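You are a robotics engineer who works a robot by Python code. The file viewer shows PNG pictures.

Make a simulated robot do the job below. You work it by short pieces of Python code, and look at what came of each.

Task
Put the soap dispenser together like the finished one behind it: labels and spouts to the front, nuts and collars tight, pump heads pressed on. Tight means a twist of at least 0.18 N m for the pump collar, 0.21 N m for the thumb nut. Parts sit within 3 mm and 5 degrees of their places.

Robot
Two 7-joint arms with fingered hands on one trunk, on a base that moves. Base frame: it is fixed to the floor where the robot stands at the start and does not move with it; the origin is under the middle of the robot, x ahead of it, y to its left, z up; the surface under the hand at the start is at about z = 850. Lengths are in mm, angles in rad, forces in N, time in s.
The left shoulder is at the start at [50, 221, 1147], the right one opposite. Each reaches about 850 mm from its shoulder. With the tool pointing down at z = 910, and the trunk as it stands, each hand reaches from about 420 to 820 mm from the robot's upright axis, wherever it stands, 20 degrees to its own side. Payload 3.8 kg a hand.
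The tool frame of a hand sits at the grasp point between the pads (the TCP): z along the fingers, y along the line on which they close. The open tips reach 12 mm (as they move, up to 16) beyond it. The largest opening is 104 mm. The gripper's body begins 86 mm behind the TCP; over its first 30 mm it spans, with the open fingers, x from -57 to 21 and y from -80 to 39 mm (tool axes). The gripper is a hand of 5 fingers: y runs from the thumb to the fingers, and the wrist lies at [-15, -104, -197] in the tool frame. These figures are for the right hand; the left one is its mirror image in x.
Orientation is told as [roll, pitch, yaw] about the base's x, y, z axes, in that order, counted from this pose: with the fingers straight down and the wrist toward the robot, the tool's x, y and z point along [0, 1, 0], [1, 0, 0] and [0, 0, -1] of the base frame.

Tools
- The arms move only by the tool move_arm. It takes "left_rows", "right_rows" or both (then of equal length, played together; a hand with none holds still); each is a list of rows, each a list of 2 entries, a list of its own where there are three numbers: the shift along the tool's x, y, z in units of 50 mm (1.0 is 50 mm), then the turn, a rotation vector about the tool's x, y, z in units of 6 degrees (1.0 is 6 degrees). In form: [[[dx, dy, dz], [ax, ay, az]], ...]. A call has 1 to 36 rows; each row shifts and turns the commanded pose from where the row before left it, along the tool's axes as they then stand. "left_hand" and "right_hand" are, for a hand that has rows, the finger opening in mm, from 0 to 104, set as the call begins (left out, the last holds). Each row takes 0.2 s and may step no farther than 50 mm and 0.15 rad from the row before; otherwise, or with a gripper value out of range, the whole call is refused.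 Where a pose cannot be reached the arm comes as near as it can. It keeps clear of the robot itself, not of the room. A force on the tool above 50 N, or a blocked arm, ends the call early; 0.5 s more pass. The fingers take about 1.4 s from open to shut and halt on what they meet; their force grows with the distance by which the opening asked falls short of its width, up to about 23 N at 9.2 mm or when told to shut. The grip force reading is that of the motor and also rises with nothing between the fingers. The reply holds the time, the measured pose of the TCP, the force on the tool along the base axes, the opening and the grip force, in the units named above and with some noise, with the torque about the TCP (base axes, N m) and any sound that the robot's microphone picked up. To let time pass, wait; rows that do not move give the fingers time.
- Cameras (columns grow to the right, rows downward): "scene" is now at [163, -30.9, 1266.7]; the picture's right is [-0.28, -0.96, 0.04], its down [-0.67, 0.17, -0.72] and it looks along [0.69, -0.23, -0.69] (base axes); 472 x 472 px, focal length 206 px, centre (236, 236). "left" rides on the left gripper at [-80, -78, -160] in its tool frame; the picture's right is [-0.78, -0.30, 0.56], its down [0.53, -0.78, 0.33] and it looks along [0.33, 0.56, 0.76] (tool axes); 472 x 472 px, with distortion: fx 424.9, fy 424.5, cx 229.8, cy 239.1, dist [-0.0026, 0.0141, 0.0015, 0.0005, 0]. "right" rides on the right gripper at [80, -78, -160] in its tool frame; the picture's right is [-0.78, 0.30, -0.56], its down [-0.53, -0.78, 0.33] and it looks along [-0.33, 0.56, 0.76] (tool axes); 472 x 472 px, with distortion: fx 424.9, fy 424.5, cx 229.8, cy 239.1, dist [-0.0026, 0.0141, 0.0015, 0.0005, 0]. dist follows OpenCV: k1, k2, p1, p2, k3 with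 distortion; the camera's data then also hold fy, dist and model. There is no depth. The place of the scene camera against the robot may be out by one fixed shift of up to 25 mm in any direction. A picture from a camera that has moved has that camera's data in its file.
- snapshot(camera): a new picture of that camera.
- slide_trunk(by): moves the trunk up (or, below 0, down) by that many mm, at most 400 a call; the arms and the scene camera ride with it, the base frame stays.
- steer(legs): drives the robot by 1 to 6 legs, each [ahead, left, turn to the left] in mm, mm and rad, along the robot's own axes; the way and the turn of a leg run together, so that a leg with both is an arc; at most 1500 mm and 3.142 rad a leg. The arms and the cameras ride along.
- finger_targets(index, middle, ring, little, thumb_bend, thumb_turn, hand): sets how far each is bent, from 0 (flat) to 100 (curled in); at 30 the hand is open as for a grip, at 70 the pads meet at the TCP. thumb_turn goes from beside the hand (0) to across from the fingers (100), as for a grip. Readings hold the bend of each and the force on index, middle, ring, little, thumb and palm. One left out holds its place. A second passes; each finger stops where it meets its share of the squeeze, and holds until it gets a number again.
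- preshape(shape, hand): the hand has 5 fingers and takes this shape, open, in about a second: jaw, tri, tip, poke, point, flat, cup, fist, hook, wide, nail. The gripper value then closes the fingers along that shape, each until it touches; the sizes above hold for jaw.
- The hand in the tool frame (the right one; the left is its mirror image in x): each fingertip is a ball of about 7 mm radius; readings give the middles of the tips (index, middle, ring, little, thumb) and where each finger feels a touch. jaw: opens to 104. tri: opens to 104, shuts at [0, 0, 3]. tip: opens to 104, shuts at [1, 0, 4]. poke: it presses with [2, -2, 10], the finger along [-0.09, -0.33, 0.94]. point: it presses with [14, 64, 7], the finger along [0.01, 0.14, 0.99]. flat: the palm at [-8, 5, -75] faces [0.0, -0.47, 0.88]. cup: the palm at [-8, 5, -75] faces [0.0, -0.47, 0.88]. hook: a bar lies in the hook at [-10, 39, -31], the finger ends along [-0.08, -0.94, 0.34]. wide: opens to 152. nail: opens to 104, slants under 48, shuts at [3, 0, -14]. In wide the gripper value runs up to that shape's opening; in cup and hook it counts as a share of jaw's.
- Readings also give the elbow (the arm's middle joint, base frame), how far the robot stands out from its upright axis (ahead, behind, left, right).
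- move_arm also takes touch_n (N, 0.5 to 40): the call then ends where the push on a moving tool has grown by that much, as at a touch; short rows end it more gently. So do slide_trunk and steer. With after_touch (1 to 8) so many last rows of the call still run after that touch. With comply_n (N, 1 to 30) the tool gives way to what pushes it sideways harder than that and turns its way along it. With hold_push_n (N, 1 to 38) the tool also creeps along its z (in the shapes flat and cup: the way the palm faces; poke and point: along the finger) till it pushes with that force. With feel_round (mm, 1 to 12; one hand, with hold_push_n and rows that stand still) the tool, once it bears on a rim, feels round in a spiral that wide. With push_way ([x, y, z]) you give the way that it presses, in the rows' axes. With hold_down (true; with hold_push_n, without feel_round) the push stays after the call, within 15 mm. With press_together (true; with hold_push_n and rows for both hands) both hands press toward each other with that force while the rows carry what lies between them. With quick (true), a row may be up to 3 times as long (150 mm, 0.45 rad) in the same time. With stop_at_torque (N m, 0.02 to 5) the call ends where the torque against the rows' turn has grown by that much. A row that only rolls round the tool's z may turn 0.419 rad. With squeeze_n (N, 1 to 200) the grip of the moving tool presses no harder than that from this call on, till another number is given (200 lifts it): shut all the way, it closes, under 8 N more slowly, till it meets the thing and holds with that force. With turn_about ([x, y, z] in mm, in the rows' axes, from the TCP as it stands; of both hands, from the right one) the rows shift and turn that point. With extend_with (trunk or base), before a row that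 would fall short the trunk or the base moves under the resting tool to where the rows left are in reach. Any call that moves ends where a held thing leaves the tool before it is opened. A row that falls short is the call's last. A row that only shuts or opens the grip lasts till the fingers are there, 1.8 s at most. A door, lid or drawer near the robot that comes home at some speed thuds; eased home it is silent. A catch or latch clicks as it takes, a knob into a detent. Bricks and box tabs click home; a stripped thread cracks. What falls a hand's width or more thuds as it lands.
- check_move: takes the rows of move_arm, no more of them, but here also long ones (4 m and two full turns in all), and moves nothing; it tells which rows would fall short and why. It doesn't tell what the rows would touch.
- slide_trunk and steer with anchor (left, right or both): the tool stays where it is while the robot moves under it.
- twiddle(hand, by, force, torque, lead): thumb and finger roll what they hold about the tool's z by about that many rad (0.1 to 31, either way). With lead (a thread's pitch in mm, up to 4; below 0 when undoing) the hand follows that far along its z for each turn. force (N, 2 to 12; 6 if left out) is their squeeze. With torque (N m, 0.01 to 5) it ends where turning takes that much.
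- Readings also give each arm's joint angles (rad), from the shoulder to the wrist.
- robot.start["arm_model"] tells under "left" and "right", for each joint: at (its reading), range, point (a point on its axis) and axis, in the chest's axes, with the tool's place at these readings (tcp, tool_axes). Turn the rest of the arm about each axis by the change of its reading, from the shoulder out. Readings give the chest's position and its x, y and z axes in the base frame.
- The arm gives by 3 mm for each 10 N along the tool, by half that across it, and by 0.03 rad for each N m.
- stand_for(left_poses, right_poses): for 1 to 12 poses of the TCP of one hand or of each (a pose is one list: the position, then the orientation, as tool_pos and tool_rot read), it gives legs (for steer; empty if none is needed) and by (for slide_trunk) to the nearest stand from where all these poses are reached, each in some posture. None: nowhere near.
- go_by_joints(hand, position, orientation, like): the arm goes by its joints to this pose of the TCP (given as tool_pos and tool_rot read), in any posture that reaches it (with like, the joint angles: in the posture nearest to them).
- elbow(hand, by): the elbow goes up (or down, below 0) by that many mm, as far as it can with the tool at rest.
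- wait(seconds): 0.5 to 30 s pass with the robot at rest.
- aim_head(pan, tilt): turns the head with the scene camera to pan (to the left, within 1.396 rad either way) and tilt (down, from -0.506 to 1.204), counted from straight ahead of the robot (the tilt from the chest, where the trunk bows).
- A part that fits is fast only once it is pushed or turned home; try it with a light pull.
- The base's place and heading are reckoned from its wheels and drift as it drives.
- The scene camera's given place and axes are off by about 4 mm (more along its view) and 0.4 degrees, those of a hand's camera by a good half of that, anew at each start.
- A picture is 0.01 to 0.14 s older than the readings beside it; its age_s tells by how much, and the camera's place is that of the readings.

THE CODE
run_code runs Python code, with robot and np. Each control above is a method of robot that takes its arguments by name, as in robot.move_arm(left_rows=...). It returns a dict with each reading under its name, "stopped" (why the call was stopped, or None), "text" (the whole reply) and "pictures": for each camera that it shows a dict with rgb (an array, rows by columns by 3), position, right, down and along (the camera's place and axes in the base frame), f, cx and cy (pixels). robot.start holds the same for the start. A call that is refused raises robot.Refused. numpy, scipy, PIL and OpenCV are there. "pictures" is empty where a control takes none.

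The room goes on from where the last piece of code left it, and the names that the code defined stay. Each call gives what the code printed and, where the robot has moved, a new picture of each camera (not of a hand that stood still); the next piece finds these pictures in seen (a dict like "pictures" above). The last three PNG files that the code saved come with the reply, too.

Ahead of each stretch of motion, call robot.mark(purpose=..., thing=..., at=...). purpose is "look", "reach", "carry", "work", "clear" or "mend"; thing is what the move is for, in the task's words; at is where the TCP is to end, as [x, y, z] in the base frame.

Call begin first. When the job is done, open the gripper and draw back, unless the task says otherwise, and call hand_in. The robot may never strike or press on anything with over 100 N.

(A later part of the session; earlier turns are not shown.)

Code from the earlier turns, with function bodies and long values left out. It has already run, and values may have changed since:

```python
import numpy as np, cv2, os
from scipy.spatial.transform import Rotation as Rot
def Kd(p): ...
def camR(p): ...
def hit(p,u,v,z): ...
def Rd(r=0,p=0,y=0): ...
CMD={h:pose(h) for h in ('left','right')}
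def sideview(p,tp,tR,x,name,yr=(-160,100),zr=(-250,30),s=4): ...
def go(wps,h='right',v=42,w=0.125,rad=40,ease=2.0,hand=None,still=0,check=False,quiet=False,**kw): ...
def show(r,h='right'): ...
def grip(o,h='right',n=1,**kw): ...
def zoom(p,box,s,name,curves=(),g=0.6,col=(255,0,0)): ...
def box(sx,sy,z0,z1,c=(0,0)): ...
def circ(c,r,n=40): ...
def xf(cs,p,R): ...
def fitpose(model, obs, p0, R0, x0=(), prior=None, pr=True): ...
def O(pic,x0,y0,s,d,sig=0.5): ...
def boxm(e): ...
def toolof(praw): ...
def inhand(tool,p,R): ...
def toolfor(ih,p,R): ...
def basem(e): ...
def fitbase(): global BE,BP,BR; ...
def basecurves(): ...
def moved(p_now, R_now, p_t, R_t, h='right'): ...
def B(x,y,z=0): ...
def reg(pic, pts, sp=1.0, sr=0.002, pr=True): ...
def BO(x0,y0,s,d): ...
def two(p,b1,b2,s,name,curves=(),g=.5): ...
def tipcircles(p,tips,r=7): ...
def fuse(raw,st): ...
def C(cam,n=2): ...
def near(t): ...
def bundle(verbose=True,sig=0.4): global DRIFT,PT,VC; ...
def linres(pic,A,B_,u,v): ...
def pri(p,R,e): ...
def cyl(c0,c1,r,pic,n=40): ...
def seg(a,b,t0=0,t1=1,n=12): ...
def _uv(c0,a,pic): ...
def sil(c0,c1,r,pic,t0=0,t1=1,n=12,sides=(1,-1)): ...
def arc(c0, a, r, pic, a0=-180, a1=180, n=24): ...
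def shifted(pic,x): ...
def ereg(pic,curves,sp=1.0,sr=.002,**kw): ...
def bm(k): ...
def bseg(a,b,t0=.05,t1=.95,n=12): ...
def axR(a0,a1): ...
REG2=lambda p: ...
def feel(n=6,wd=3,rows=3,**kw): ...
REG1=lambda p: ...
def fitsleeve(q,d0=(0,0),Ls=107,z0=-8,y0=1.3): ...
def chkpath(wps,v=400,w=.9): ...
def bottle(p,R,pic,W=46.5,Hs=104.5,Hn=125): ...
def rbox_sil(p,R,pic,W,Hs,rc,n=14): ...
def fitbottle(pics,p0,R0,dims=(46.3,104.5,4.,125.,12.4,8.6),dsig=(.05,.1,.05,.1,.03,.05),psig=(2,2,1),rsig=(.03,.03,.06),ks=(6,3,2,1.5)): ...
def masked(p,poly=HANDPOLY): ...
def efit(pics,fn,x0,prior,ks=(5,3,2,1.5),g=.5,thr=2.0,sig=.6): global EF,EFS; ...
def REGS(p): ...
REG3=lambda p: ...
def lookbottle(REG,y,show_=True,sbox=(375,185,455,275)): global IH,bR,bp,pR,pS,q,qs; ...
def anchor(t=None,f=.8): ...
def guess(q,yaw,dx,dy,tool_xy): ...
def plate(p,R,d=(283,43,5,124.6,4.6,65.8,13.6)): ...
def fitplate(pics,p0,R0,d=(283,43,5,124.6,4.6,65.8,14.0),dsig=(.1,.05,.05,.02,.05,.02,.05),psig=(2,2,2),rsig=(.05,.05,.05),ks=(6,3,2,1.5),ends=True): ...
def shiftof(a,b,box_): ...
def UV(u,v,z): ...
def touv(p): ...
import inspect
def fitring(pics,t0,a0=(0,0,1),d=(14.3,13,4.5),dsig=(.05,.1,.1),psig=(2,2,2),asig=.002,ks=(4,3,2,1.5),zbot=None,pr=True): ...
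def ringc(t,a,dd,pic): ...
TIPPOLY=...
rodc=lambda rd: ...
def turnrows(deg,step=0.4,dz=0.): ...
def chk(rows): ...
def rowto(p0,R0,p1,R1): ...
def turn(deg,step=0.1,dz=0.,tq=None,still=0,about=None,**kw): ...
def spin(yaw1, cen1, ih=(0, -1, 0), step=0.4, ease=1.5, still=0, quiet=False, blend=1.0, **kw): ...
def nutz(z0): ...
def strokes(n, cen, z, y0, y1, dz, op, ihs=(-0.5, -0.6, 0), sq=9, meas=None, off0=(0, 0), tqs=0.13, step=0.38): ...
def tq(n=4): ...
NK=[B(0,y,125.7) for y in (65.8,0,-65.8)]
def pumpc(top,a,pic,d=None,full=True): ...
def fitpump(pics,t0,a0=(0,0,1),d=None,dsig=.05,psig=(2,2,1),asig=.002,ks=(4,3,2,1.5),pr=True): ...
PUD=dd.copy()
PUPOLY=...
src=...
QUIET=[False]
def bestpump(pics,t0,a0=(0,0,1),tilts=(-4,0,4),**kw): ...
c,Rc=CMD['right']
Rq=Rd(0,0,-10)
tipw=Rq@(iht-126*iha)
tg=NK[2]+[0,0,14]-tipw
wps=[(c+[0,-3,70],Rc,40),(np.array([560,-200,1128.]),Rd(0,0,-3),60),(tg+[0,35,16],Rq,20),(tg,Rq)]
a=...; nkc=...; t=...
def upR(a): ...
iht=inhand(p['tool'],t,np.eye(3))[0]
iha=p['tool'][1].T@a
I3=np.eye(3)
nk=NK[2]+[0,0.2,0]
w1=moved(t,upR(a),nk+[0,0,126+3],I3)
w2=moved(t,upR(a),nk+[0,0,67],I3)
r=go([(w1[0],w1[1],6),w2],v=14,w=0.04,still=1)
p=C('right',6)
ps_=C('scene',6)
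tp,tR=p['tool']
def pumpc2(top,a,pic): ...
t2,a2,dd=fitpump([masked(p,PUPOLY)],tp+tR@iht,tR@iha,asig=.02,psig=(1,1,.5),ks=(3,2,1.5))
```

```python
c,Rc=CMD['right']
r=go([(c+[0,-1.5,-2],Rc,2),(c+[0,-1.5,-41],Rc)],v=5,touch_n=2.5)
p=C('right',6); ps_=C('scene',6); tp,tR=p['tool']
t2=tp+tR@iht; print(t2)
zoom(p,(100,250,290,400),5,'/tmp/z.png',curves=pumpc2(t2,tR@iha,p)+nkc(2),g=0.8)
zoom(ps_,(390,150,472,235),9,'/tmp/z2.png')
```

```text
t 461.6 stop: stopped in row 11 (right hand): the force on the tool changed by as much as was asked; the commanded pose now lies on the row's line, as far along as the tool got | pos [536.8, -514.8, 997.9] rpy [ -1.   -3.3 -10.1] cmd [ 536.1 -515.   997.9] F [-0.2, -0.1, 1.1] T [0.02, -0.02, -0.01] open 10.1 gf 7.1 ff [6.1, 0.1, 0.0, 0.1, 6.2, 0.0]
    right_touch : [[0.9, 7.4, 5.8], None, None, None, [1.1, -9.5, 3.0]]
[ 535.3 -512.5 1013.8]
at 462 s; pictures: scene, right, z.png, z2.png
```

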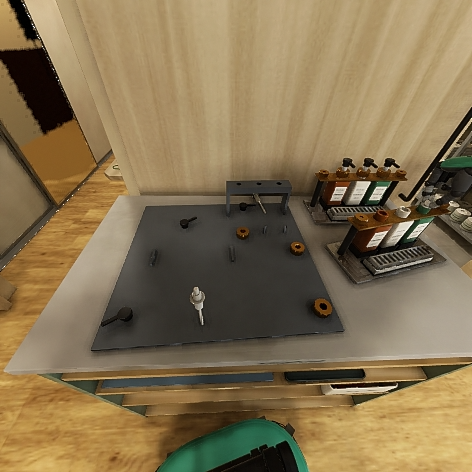

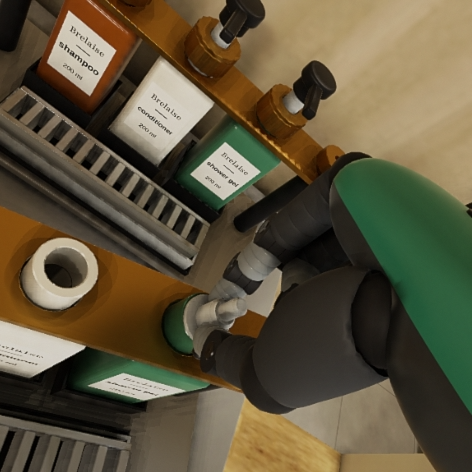

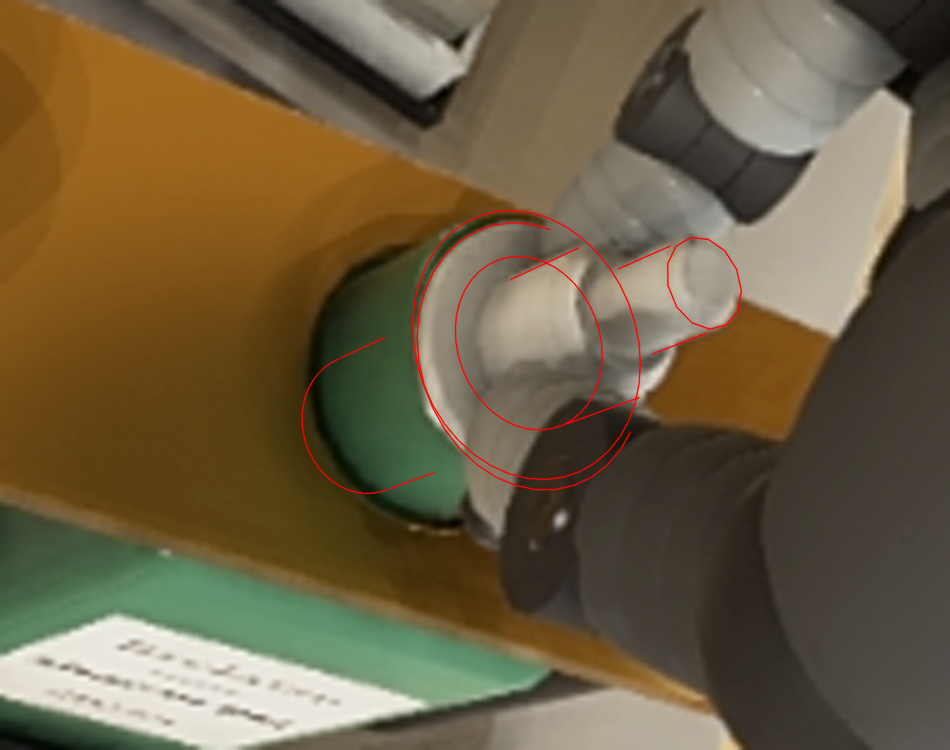

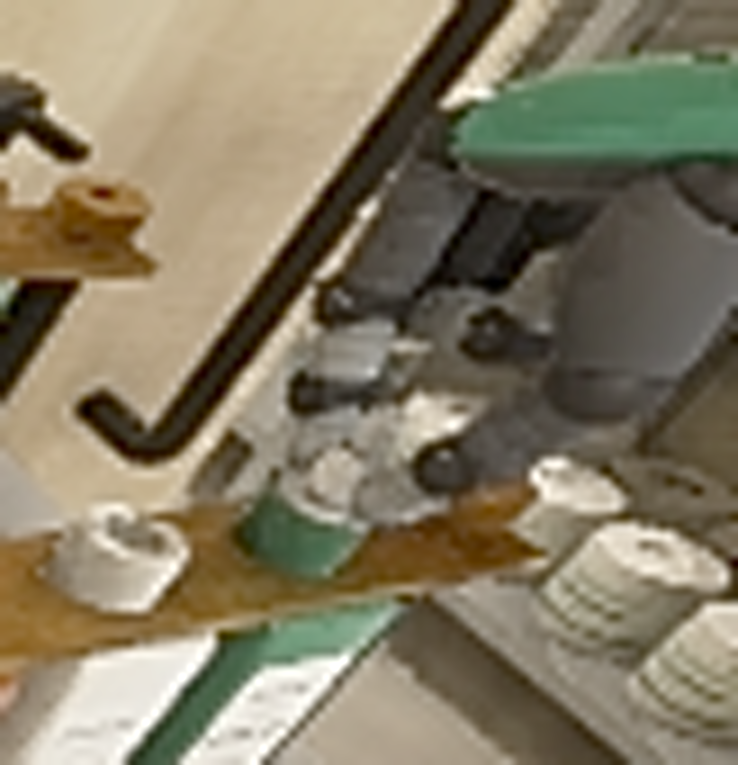

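```python
robot.mark(purpose='clear',thing='pump',at=[537,-512,1040])
r=grip(34,n=1)
c,Rc=CMD['right']
P2=np.array([448,65.5,984.7])
for yp in (50,60,70):
    print(yp,chkpath([(c+[0,0,45],Rc),(np.array([520,-250,1050.]),Rd(0,0,25)),(P2+[0,0,30],Rd(0,0,yp)),(P2+[0,0,-16],Rd(0,0,yp)),(P2+[15,-10,60],Rd(0,0,yp)),(np.array([520,-200,1128.]),Rd(0,0,25)),(NK[1]+[0,0,130],Rd(0,0,0)),(NK[1]+[0,0,12],Rd(0,0,0))]))
```

```text
t 463.1 stop: None | pos [537.0, -514.7, 997.7] rpy [ -1.   -3.3 -10.1] cmd [ 536.1 -515.   997.9] F [-0.7, -0.3, 0.7] T [0.01, 0.0, 0.0] open 36.4 gf 0.0 ff [0.1, 0.1, 0.0, 0.1, 0.0, 0.0]
    left_mean force : [0.06, 0.15, -0.03]
    right_mean force : [0.05, 0.14, 0.74]
    tips [[-0.1, 23.6, 4.2], [-9.3, -4.5, -49.2], [-25.1, -8.0, -57.5], [-36.5, -8.2, -63.0], [1.4, -25.5, 2.1]]
50 every row is in reach
60 every row is in reach
70 every row is in reach
at 463 s; pictures: scene, right
```

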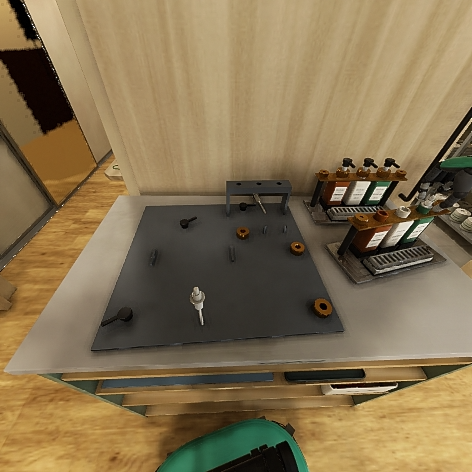

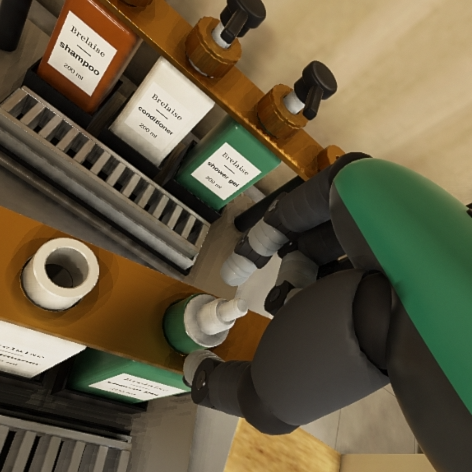

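```python
robot.mark(purpose='reach',thing='pump',at=[448,65,971])
R2=Rd(0,0,55)
wps=[(c+[0,0,45],Rc,20),(np.array([520,-250,1050.]),Rd(0,0,20),60),(P2+[0,-14,42],R2,20),(P2+[0,0,14],R2)]
if go(wps,check=True):
    r=go(wps,still=1)
    p=C('right',6); ps_=C('scene',4)
    t,a,dd=fitpump([masked(p,TIPPOLY)],P2,psig=(3,3,.7),ks=(8,5,3,2,1.5))
    iht=inhand(p['tool'],t,np.eye(3))[0]; print(iht)
    zoom(p,(80,240,290,400),4,'/tmp/z.png',curves=pumpc(t,a,p,dd),g=0.9)
```

```text
18 rows: every row is in reach
t 467.3 stop: None | pos [451.8, 66.1, 1000.2] rpy [ 0.   0.1 54.7] cmd [448.   65.5 998.7] F [-0.5, -0.3, 0.8] T [0.01, -0.01, -0.01] open 36.4 gf 0.1 ff [0.0, 0.1, 0.0, 0.0, 0.0, 0.0]
efit: 100/110 pts, median |res| 0.09 px, within .7px 98%
  pump top [448.8, 66.1, 984.9] axis deg [-0.0, 0.0] tip [448.9, 66.0, 858.7] dims [3.98, 12.0, 7.08, 26.05, 12.5, 7.12, 2.58, 126.13]
[ 2.4 -1.1 15.3]
at 467 s; pictures: scene, right, z.png
```

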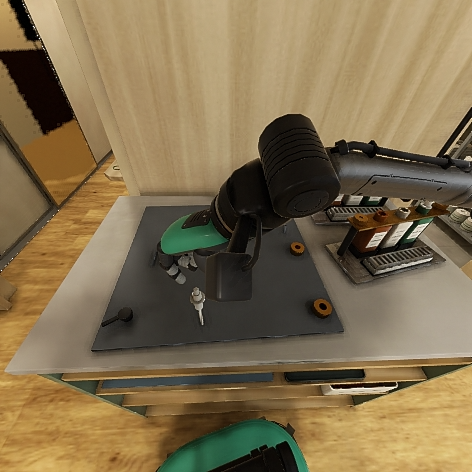

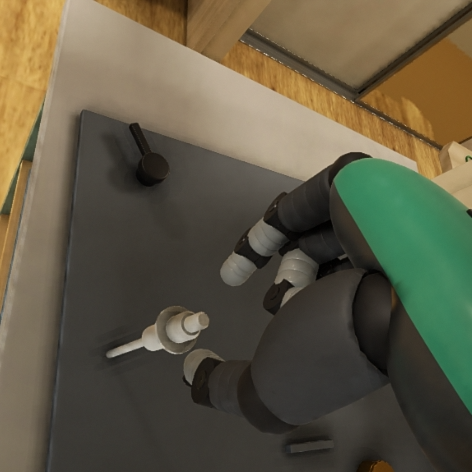

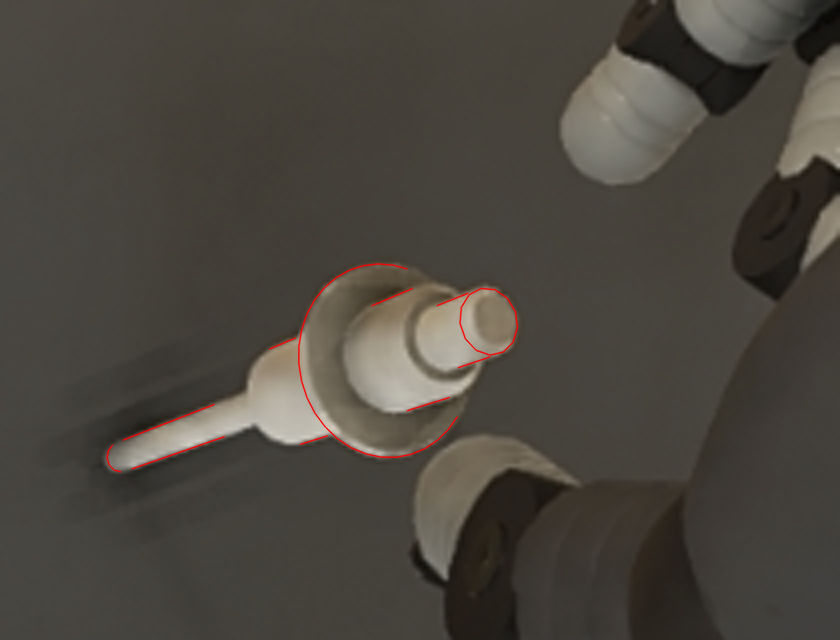

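```python
c,Rc=CMD['right']
d=iht-[0.5,-0.7,-12.6]
r=go([(c+Rc@np.r_[d[:2],7],Rc,4),(c+Rc@d,Rc)],v=10,hand=32)
p=C('right',3)
t,a,dd=fitpump([masked(p,TIPPOLY)],t,psig=(3,3,.7),ks=(6,4,2,1.5))
iht=inhand(p['tool'],t,np.eye(3))[0]; print(iht)
d=iht-[0.5,-0.7,-13.0]; d=np.where(abs(d)>0.7,d,0); assert np.abs(d).max()<4
c,Rc=CMD['right']
r=go([(c+Rc@d+[0,0,-.01],Rc)],v=3,hand=0,still=6,squeeze_n=7)
if min(r['right_finger forces'][0],r['right_finger forces'][4])<4: r=grip(0,n=2)
p=C('right',4); ps_=C('scene',4)
t,a,dd=bestpump([masked(p,PUPOLY)],t)
iht=inhand(p['tool'],t,np.eye(3))[0]; iha=p['tool'][1].T@a; print(iht,iha)
zoom(p,(90,240,290,390),5,'/tmp/z.png',curves=pumpc(t,a,p,dd),g=0.9)
```

```text
t 468.5 stop: None | pos [449.9, 67.6, 972.0] rpy [ 0.1  0.  54.7] cmd [446.2  66.3 970.8] F [-0.1, 0.4, 0.5] T [0.02, -0.02, -0.02] open 33.0 gf 0.1 ff [0.1, 0.1, 0.1, 0.1, 0.1, 0.0]
efit: 103/110 pts, median |res| 0.11 px, within .7px 95%
  pump top [447.7, 66.0, 984.6] axis deg [0.0, 0.0] tip [447.6, 66.0, 858.5] dims [3.98, 12.0, 7.08, 26.05, 12.47, 7.12, 2.58, 126.13]
[  1.3  -2.3 -12.7]
t 470.4 stop: None | pos [448.7, 67.1, 971.7] rpy [ 0.1  0.  54.7] cmd [444.6  65.5 970.8] F [-0.3, 0.2, -0.9] T [0.03, -0.03, -0.01] open 8.2 gf 6.7 ff [7.1, 0.0, 0.1, 0.1, 6.8, 0.1]
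    left_mean force : [0.15, -0.01, 0.1]
    right_mean force : [-0.03, 0.1, 0.92]
    right_touch : [[1.3, 5.2, 4.8], None, None, None, [1.0, -9.9, 3.4]]
  score 76 pump top [447.5, 65.3, 984.2] axis deg [1.4, 1.0] tip [444.5, 63.1, 858.1]
[  0.2  -1.7 -12.4] [-0.  0. -1.]
at 470 s; pictures: scene, right, z.png
```

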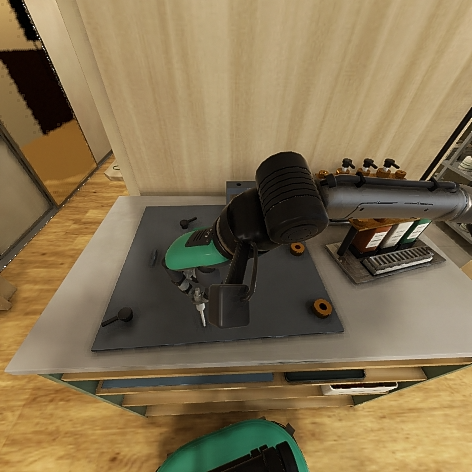

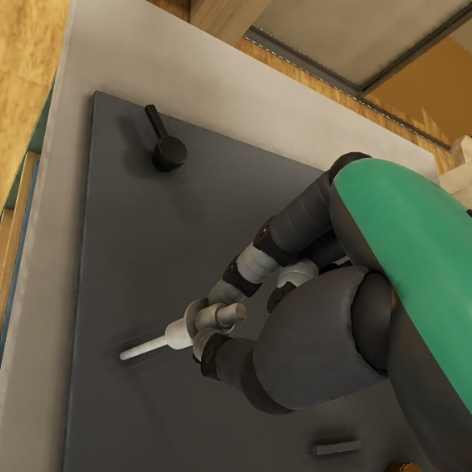

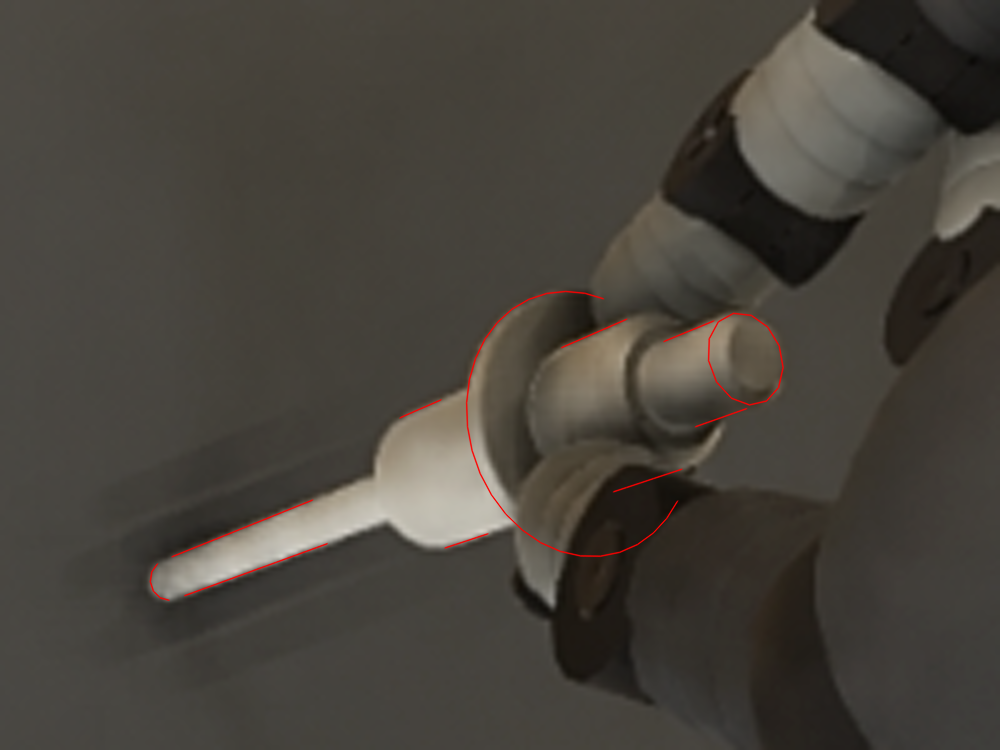

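```python
robot.mark(purpose='carry',thing='pump',at=[537,-446,998])
c,Rc=CMD['right']; Rq=Rd(0,-2,0)
tipw=Rq@(iht-126*iha)
tg=NK[1]+[0,0,14]-tipw; print(tg)
wps=[(c+[2,-2,55],Rc,35),(np.array([515,-190,1128.]),Rd(0,-1,22),60),(tg+[0,35,14],Rq,20),(tg,Rq)]
if go(wps,check=True):
    r=go(wps,v=38,ease=3,still=2)
    p=C('right',6); ps_=C('scene',6); tp,tR=p['tool']
    t,a,dd=bestpump([masked(p,PUPOLY),ps_],tp+tR@iht,tR@iha)
    zoom(p,(60,250,290,420),4,'/tmp/z.png',curves=pumpc(t,a,p,dd)+nkc(1),g=0.8)
    zoom(ps_,(370,110,472,235),7,'/tmp/z2.png',curves=pumpc(t,a,ps_,dd)+nkc(1))
```

```text
[ 538.6 -447.8 1114.4]
17 rows: every row is in reach
t 475.0 stop: None | pos [538.2, -448.1, 1113.8] rpy [ 0.1 -2.1 -0.6] cmd [ 538.6 -447.8 1114.4] F [0.0, -0.2, 0.1] T [0.02, 0.01, 0.03] open 7.7 gf 6.8 ff [6.7, 0.0, 0.1, 0.0, 6.3, 0.0]
    left_mean force : [0.14, 0.24, -0.2]
    right_mean force : [-0.06, -0.16, 0.04]
    right_touch : [[0.8, 3.5, 5.1], None, None, None, [1.7, -10.3, 3.2]]
  score 124 pump top [536.0, -448.1, 1128.8] axis deg [0.3, -2.8] tip [535.5, -442.0, 1002.9]
at 475 s; pictures: scene, right, z.png, z2.png
```

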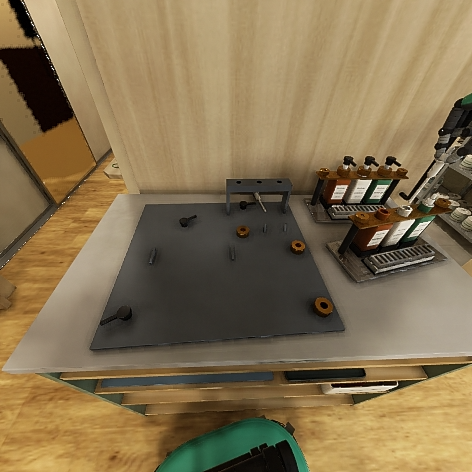

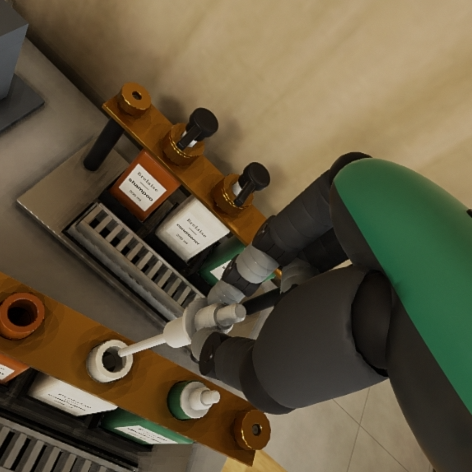

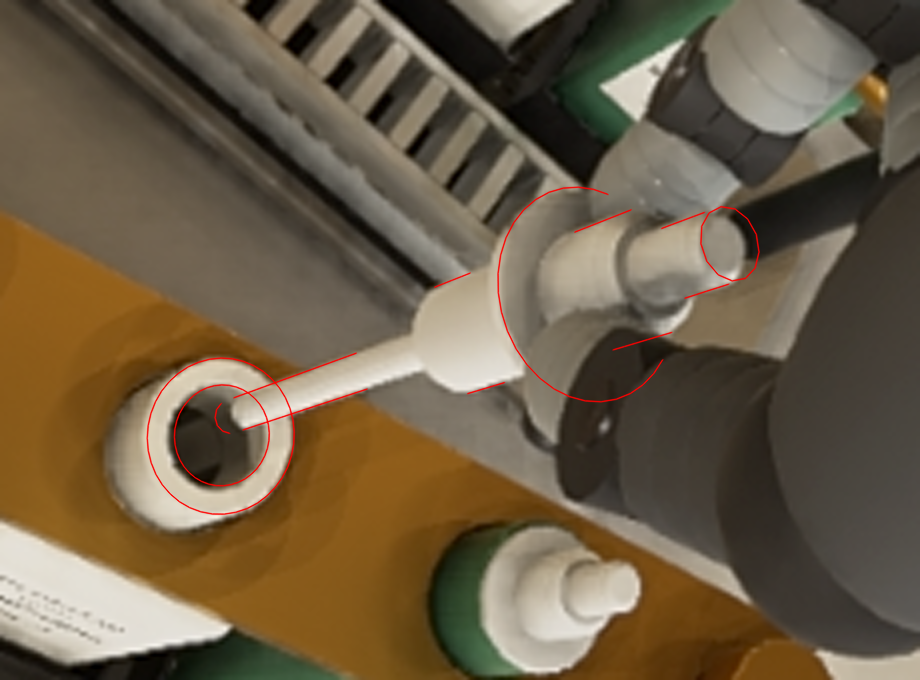

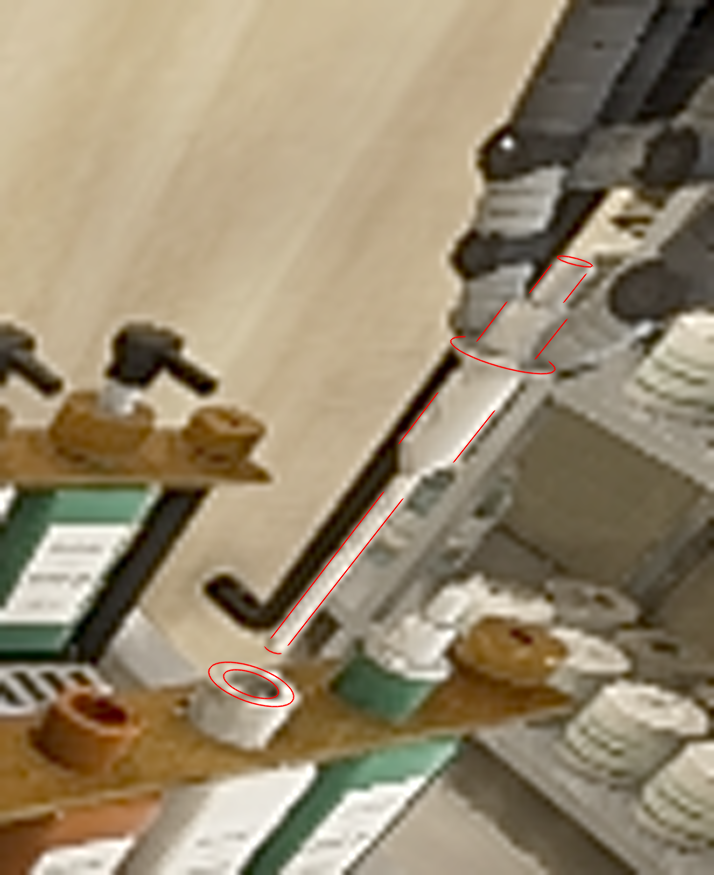

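```python
t,a,dd=bestpump([masked(p,PUPOLY)],tp+tR@iht,tR@iha,tilts=(-1.5,0,1.5),psig=(2,2,.4))
t,a,dd=fitpump([masked(p,PUPOLY),ps_],t,a,asig=.03,psig=(1,1,.4),ks=(2,1.5))
zoom(p,(60,250,290,420),4,'/tmp/z.png',curves=pumpc(t,a,p,dd)+nkc(1),g=0.8)
zoom(ps_,(370,110,472,235),7,'/tmp/z2.png',curves=pumpc(t,a,ps_,dd)+nkc(1))
```

```text
score 72 pump top [536.0, -447.9, 1126.6] axis deg [-1.0, -1.4] tip [538.1, -444.9, 1000.5]
efit: 167/212 pts, median |res| 0.19 px, within .7px 86%
  pump top [535.5, -447.5, 1127.1] axis deg [-1.1, -1.3] tip [538.0, -444.7, 1001.0] dims [3.98, 12.0, 7.08, 26.05, 12.48, 7.12, 2.6, 126.12]
at 475 s; pictures: z.png, z2.png
```

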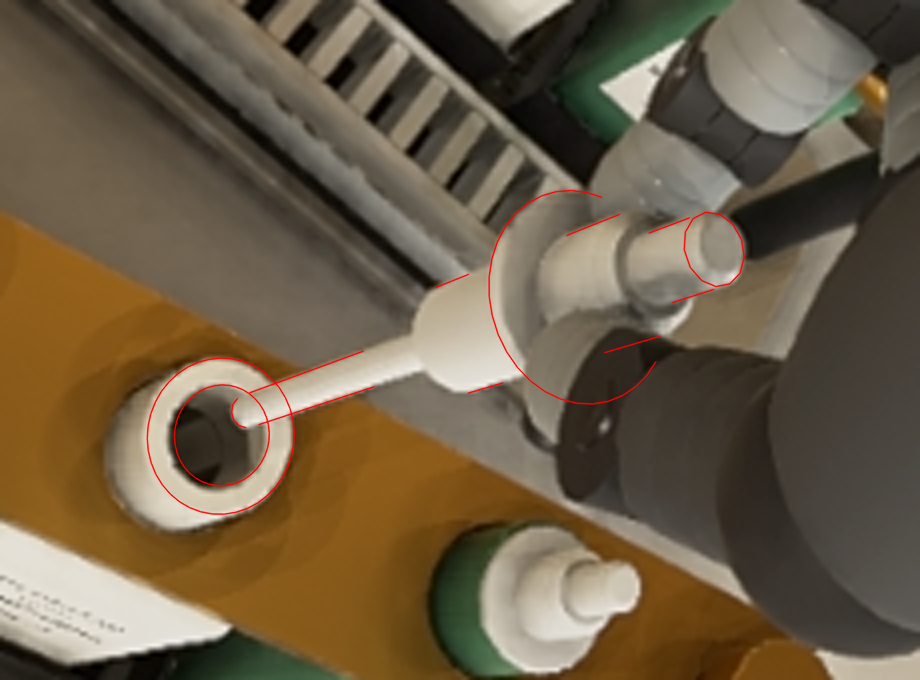

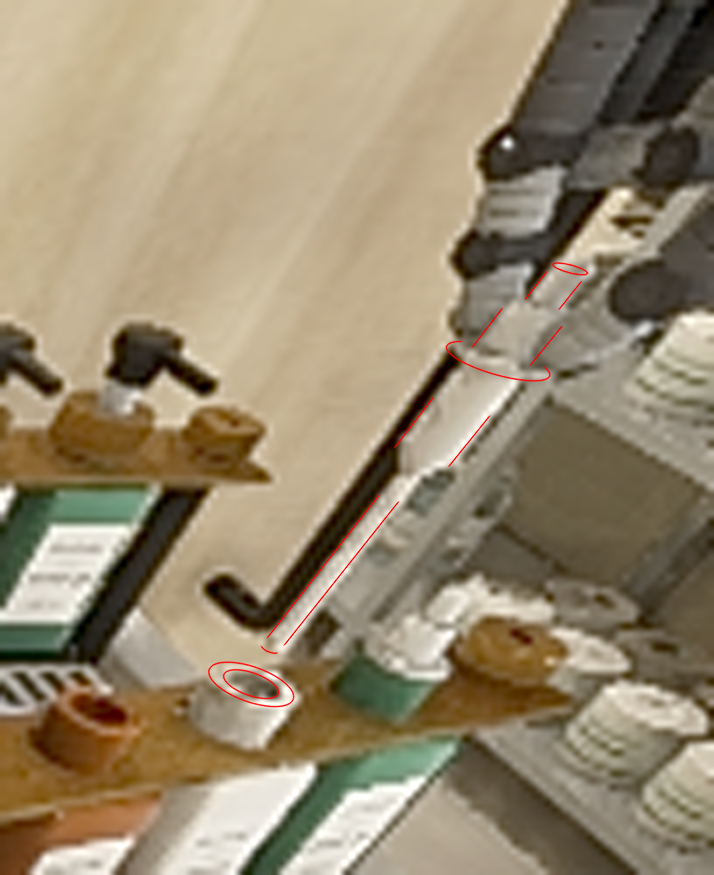

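```python
def insertpump(t,a,nk):
    global p,ps_
    iht=inhand(p['tool'],t,np.eye(3))[0]; iha=p['tool'][1].T@a
    w1=moved(t,upR(a),nk+[0,0,126+3],I3); w2=moved(t,upR(a),nk+[0,0,69],I3)
    r=go([(w1[0],w1[1],6),w2],v=14,w=0.04)
    p=C('right',3); tp,tR=p['tool']
    b=tp+tR@(iht-60*iha); e=np.r_[(nk-b)[:2],0]; print('body bottom',b,'err',e); assert np.abs(e).max()<4.5
    c,Rc=CMD['right']
    r=go([(c+e+[0,0,-2],Rc,2),(c+e+[0,0,nk[2]-b[2]-37],Rc)],v=5,touch_n=2.5)
    p=C('right',4); tp,tR=p['tool']; t2=tp+tR@iht; print('top',t2)
    return t2,tR@iha
t2,a2=insertpump(t,a,NK[1]+[-0.3,0.3,0])
zoom(p,(100,250,290,400),5,'/tmp/z.png',curves=pumpc2(t2,a2,p)+nkc(1),g=0.8)
```

```text
t 476.8 stop: None | pos [540.6, -446.5, 1043.3] rpy [-1.4 -1.  -0.5] cmd [ 539.7 -446.9 1043. ] F [0.0, -0.2, -0.4] T [-0.05, 0.03, 0.0] open 7.7 gf 6.7 ff [6.6, 0.0, 0.1, 0.1, 6.4, 0.0]
    right_touch : [[0.5, 4.8, 5.1], None, None, None, [0.5, -10.1, 3.0]]
body bottom [ 538.  -444.9  996.5] err [-1.1 -1.4  0. ]
t 479.9 stop: stopped in row 12 (right hand): the force on the tool changed by as much as was asked; the commanded pose now lies on the row's line, as far along as the tool got | pos [538.6, -447.7, 999.6] rpy [-1.4 -1.  -0.5] cmd [ 538.6 -448.4  999.6] F [0.3, -0.8, 0.9] T [0.01, 0.01, 0.02] open 7.9 gf 7.0 ff [7.1, 0.0, 0.0, 0.0, 6.9, 0.1]
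    right_touch : [[0.5, 3.5, 4.7], None, None, None, [1.0, -10.1, 3.7]]
top [ 536.3 -446.6 1013. ]
at 480 s; pictures: scene, right, z.png
```

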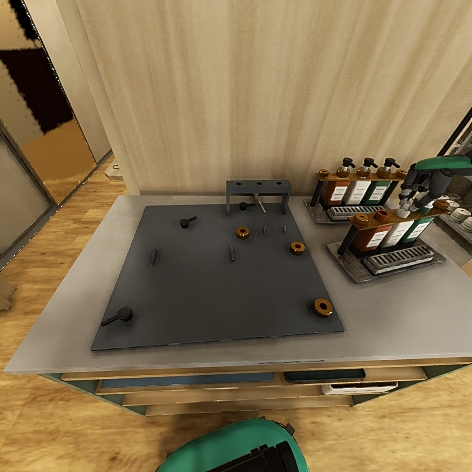

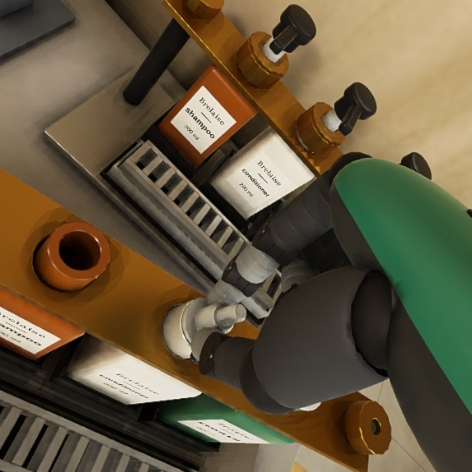

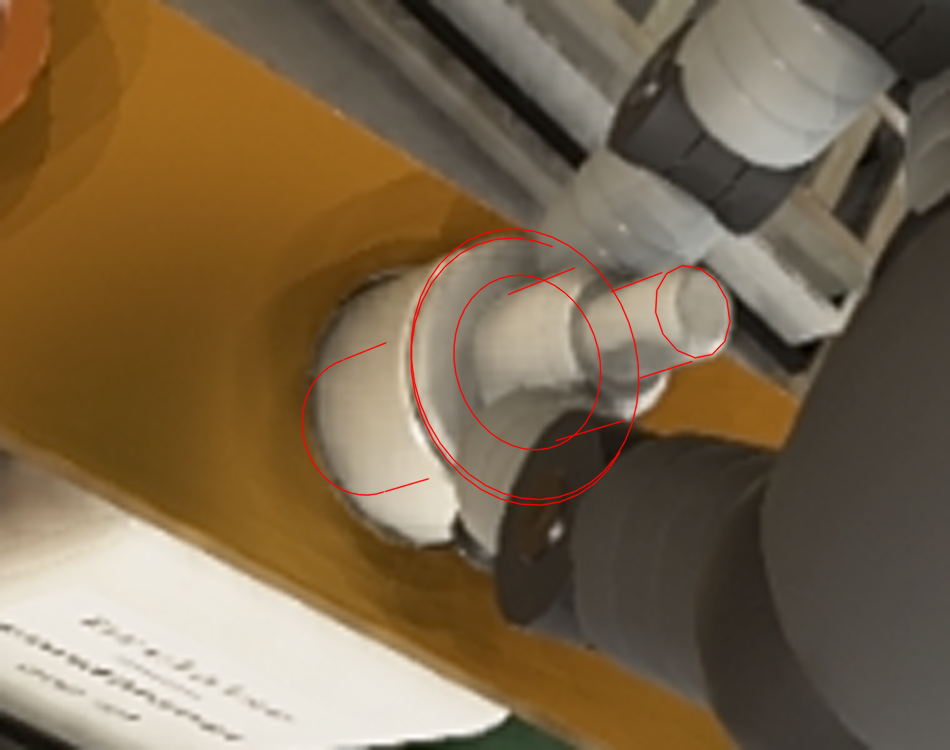

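```python
tp,tR=p['tool']
def ray(p,u,v):
    a=np.array(hit(p,u,v,0.)); d=a-p['position']; d/=np.linalg.norm(d)
    if d@p['along']<0: d=-d
    return p['position'],d
def onx(u,v,x0):
    o,d=ray(p,u,v); o=tR.T@(o-tp); d=tR.T@d; s=(x0-o[0])/d[0]; return (o+s*d).round(1)
for nm,uv in dict(tip=(237,266),DIP=(246,243),PIP=(276,204),MCP=(350,168)).items():
    print(nm,[onx(*uv,x0).tolist() for x0 in (0,4,8,12)])
for nm,uv in dict(ttip=(200,372),tIP=(199,383),tMCP=(275,405)).items():
    print(nm,[onx(*uv,x0).tolist() for x0 in (0,4,8,12)])
```

```text
Traceback (most recent call last):
  File "code159", line 3, in ray
    a=np.array(hit(p,u,v,0.)); d=a-p['position']; d/=np.linalg.norm(d)
               ~~~^^^^^^^^^^
  File "code3", line 16, in hit
    o,r=ray(p,u,v); return o+r*(z-o[2])/r[2]
        ~~~^^^^^^^
  File "code159", line 3, in ray
    a=np.array(hit(p,u,v,0.)); d=a-p['position']; d/=np.linalg.norm(d)
               ~~~^^^^^^^^^^
  File "code3", line 16, in hit
    o,r=ray(p,u,v); return o+r*(z-o[2])/r[2]
        ~~~^^^^^^^
RecursionError: maximum recursion depth exceeded
at 480 s; pictures: none, as the robot has not moved
```

```python
import linecache
L=linecache.getlines('code3')
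def ray(p,u,v):
    K,d=Kd(p)
    xy=cv2.undistortPoints(np.array([[[u,v]]],float),K,d)[0,0]
    r=camR(p)@np.array([xy[0],xy[1],1.]); return np.array(p['position'],float),r/np.linalg.norm(r)
for nm,uv in dict(tip=(237,266),DIP=(246,243),PIP=(276,204),MCP=(350,168)).items():
    print(nm,[onx(*uv,x0).tolist() for x0 in (0,4,8,12)])
for nm,uv in dict(ttip=(200,372),tIP=(199,383),tMCP=(275,405)).items():
    print(nm,[onx(*uv,x0).tolist() for x0 in (0,4,8,12)])
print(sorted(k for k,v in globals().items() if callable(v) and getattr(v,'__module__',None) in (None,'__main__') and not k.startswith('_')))
```

```text
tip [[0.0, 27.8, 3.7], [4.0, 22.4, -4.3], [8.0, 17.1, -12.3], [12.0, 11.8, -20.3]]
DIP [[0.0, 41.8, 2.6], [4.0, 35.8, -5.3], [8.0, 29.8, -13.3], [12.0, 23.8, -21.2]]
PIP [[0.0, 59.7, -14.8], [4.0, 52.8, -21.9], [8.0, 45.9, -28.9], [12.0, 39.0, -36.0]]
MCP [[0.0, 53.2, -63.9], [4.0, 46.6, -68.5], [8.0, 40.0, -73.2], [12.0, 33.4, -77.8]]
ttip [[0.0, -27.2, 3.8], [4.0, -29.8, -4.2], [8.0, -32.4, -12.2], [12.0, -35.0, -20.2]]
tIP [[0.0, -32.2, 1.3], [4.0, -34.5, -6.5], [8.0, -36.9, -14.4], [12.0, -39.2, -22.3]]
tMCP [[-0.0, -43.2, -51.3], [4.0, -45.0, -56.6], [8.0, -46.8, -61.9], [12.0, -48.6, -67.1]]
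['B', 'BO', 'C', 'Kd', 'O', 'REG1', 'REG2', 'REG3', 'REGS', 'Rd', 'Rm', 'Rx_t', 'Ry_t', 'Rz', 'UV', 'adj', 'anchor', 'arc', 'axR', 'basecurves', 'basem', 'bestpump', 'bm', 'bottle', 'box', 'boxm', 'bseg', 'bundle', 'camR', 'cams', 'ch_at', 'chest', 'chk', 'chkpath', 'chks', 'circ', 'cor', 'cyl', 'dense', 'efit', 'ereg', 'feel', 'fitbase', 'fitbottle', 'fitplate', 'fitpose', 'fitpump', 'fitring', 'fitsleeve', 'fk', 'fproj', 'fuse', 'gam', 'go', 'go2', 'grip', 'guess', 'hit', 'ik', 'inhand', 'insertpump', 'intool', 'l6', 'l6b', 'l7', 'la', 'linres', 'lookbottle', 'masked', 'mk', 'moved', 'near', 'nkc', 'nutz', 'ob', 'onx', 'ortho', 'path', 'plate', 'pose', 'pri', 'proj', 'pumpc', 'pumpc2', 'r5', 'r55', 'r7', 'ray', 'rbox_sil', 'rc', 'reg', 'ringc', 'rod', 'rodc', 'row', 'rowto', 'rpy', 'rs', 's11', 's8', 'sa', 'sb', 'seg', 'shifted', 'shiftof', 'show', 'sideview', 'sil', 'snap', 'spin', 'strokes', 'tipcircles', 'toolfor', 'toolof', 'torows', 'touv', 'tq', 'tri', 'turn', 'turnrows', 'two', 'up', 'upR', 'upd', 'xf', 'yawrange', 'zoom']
at 480 s; pictures: none, as the robot has not moved
```

```python
c,Rc=CMD['right']
cA=np.array([576.7,-209.7,877.]); cB=np.array([410.1,-178.6,877.5]); cC=np.array([669.6,-86.6,877.9])
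for k in (2,1,0):
    q=NK[k]+[0,0,2]
    for y0 in (50,70,90,110,130,150):
        s=chkpath([(c+[0,0,45],Rc),(cA+[0,0,120],Rd(0,0,30)),(cA,Rd(0,0,30)),(cA+[0,0,170],Rd(0,0,30)),(q+[0,0,50],Rd(0,0,y0)),(q,Rd(0,0,y0)),(q,Rd(0,0,0)),(q,Rd(0,0,-90)),(q,Rd(0,0,-140)),(q,Rd(0,0,-155)),(q,Rd(0,0,-170))])
        print(k,y0,s[:130])
```

```text
2 50 every row is in reach
2 70 every row is in reach
2 90 right hand would fall short: row 5, 6 (row 5: joint 6 at its end (1 is at the shoulder); short by 18.0 mm and 0.07 rad; another po
2 110 right hand would fall short: row 5, 6, 7 (row 5: joint 3, 6 at its end (1 is at the shoulder); short by 40.0 mm and 0.175 rad; ano
2 130 right hand would fall short: row 5, 6, 7 (row 5: joint 3, 6 at its end (1 is at the shoulder); short by 66.0 mm and 0.384 rad; ano
2 150 right hand would fall short: row 5, 6, 7 (row 5: joint 3, 6 at its end (1 is at the shoulder); short by 85.0 mm and 0.593 rad; ano
1 50 every row is in reach
1 70 every row is in reach
1 90 every row is in reach
1 110 every row is in reach
1 130 right hand would fall short: row 5 (row 5: joint 5, 6 at its end (1 is at the shoulder); short by 13.0 mm and 0.087 rad; another p
1 150 right hand would fall short: row 5 (row 5: joint 5, 6 at its end (1 is at the shoulder); short by 24.0 mm and 0.209 rad; another p
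0 50 every row is in reach
0 70 every row is in reach
0 90 every row is in reach
0 110 every row is in reach
0 130 every row is in reach
0 150 every row is in reach
at 480 s; pictures: scene
```

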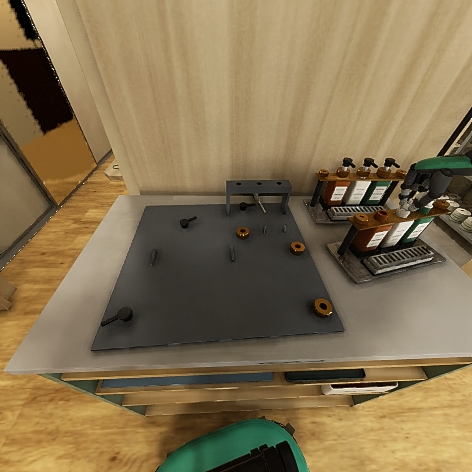

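```python
robot.mark(purpose='clear',thing='pump',at=[538,-447,1040])
r=grip(36,n=1)
c,Rc=CMD['right']
robot.mark(purpose='reach',thing='pump collar',at=[577,-210,873])
Rb=Rd(0,0,25)
wps=[(c+[0,0,42],Rc,20),(np.array([570,-250,1030.]),Rd(0,0,15),50),(cA+[0,0,19],Rb)]
if go(wps,check=True):
    r=go(wps,hand=50,still=1)
    p=C('right',6); ps_=C('scene',4)
    CD=np.array([18.,18,7.5])
    t,a,dd=fitring([masked(p,TIPPOLY),ps_],cA,d=CD,dsig=(1,1.5,1),psig=(3,3,1),zbot=859.3,ks=(6,4,2,1.5))
    ihn=inhand(p['tool'],t,np.eye(3))[0]; print(ihn)
    zoom(p,(120,240,300,420),5,'/tmp/z.png',curves=ringc(t,a,dd,p))
```

```text
t 481.6 stop: None | pos [538.6, -447.8, 999.2] rpy [-1.4 -1.  -0.5] cmd [ 538.6 -448.4  999.6] F [-0.4, -0.5, -0.3] T [0.01, 0.04, 0.01] open 36.8 gf 0.1 ff [0.1, 0.1, 0.0, 0.0, 0.0, 0.1]
    left_mean force : [0.09, -0.04, 0.03]
    right_mean force : [0.08, 0.05, 0.35]
    tips [[-0.4, 25.7, 4.4], [-9.1, -4.2, -48.5], [-25.0, -7.0, -57.1], [-37.2, -8.4, -62.6], [1.0, -26.0, 3.2]]
11 rows: every row is in reach
t 484.5 stop: None | pos [580.4, -211.0, 897.0] rpy [-0.1  0.3 24.6] cmd [ 576.7 -209.7  896. ] F [-0.1, 0.1, -0.1] T [-0.03, -0.02, -0.01] open 48.6 gf 0.1 ff [0.0, 0.0, 0.0, 0.1, 0.0, 0.1]
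efit: 82/94 pts, median |res| 0.22 px, within .7px 88%
  ring top [576.4, -210.8, 876.5] axis deg [-0.0, -0.0] dims [17.5, 17.24, 7.52]
[ 1.9 -3.4 20.4]
at 484 s; pictures: scene, right, z.png
```

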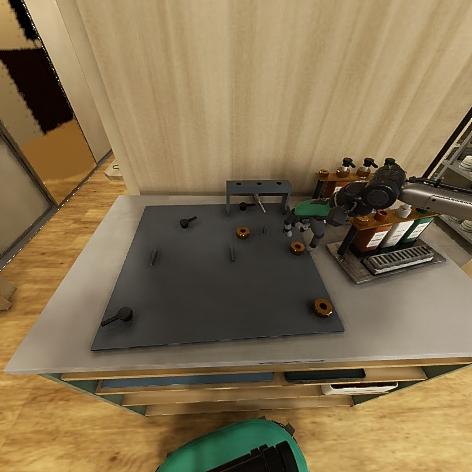

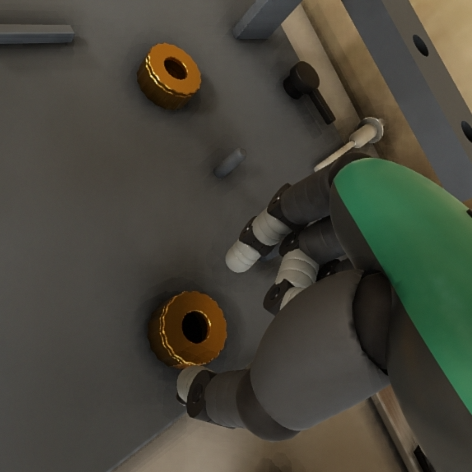

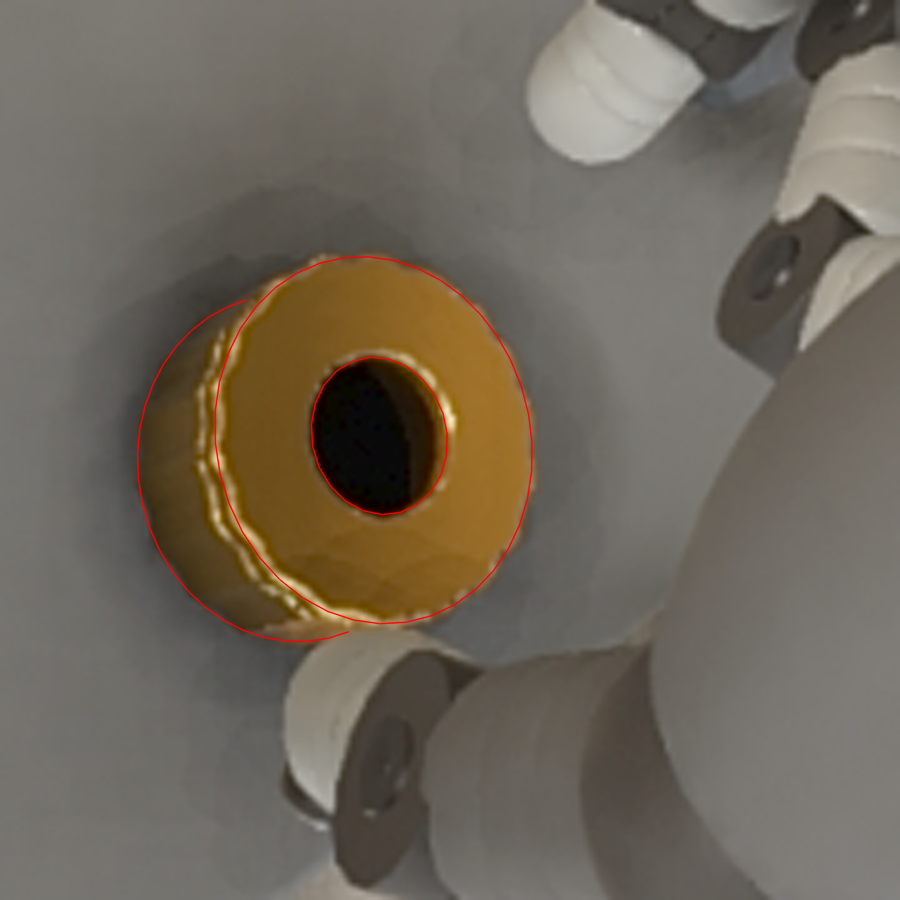

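```python
CD=np.array([17.55,17.3,7.5])
def pickring(t,ihn,D,want=(0.4,-0.6,-2.6),sq=8):
    global p
    c,Rc=CMD['right']; d=ihn-np.array(want)
    r=go([(c+Rc@np.r_[d[:2],5],Rc,3),(c+Rc@d,Rc)],v=9)
    p=C('right',3)
    t,a,dd=fitring([masked(p,TIPPOLY)],t,d=D,psig=(3,3,.7),ks=(6,4,2,1.5))
    ihn=inhand(p['tool'],t,np.eye(3))[0]; print('before shutting',ihn)
    d=ihn-np.array(want); d=np.where(abs(d)>0.8,d,0); assert np.abs(d).max()<4
    c,Rc=CMD['right']
    r=go([(c+Rc@d+[0,0,-.01],Rc)],v=4,hand=0,still=4,squeeze_n=sq)
    if min(r['right_finger forces'][0],r['right_finger forces'][4])<sq*0.55: r=grip(0,n=2)
    p=C('right',4)
    t,a,dd=fitring([masked(p,COLPOLY)],t,d=D,psig=(3,3,.7),ks=(5,3,2,1.5))
    ihn=inhand(p['tool'],t,np.eye(3))[0]; print('held',ihn); return t,a,ihn
COLPOLY=np.array([[218,262],[245,195],[300,150],[472,140],[472,472],[400,472],[385,385],[330,440],[300,460],[240,472],[178,472],[178,400],[184,350],[210,343],[250,350],[258,320],[262,290],[245,292],[225,282]],np.float32)
t,a,ihn=pickring(t,ihn,CD)
zoom(p,(140,240,300,400),5,'/tmp/z.png',curves=ringc(t,a,CD,p))
```

```text
t 485.9 stop: None | pos [575.9, -208.5, 871.7] rpy [-0.1  0.3 24.6] cmd [ 573.5 -209.5  873. ] F [-0.8, 0.4, -0.2] T [0.01, 0.0, -0.03] open 48.6 gf 0.1 ff [0.0, 0.1, 0.1, 0.1, 0.1, 0.1]
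efit: 60/72 pts, median |res| 0.37 px, within .7px 82%
  ring top [576.3, -209.5, 876.1] axis deg [-0.0, 0.0] dims [17.53, 17.28, 7.5]
before shutting [-0.7  0.1 -3.5]
t 487.4 stop: None | pos [575.4, -209.8, 874.1] rpy [-0.1  0.3 24.6] cmd [ 574.  -210.5  873.9] F [-0.2, 0.0, 0.1] T [-0.03, -0.03, 0.02] open 31.7 gf 8.0 ff [6.2, 0.1, 0.0, 0.0, 6.5, 0.1]
    left_mean force : [0.04, 0.12, 0.08]
    right_mean force : [-0.01, -0.24, 0.21]
    right_touch : [[-1.0, 18.9, 3.9], None, None, None, [0.0, -17.5, 2.8]]
efit: 44/72 pts, median |res| 0.24 px, within .7px 89%
  ring top [577.4, -210.1, 876.5] axis deg [0.0, -0.0] dims [17.56, 17.33, 7.49]
held [-1.2  1.1 -2.5]
at 487 s; pictures: scene, right, z.png
```

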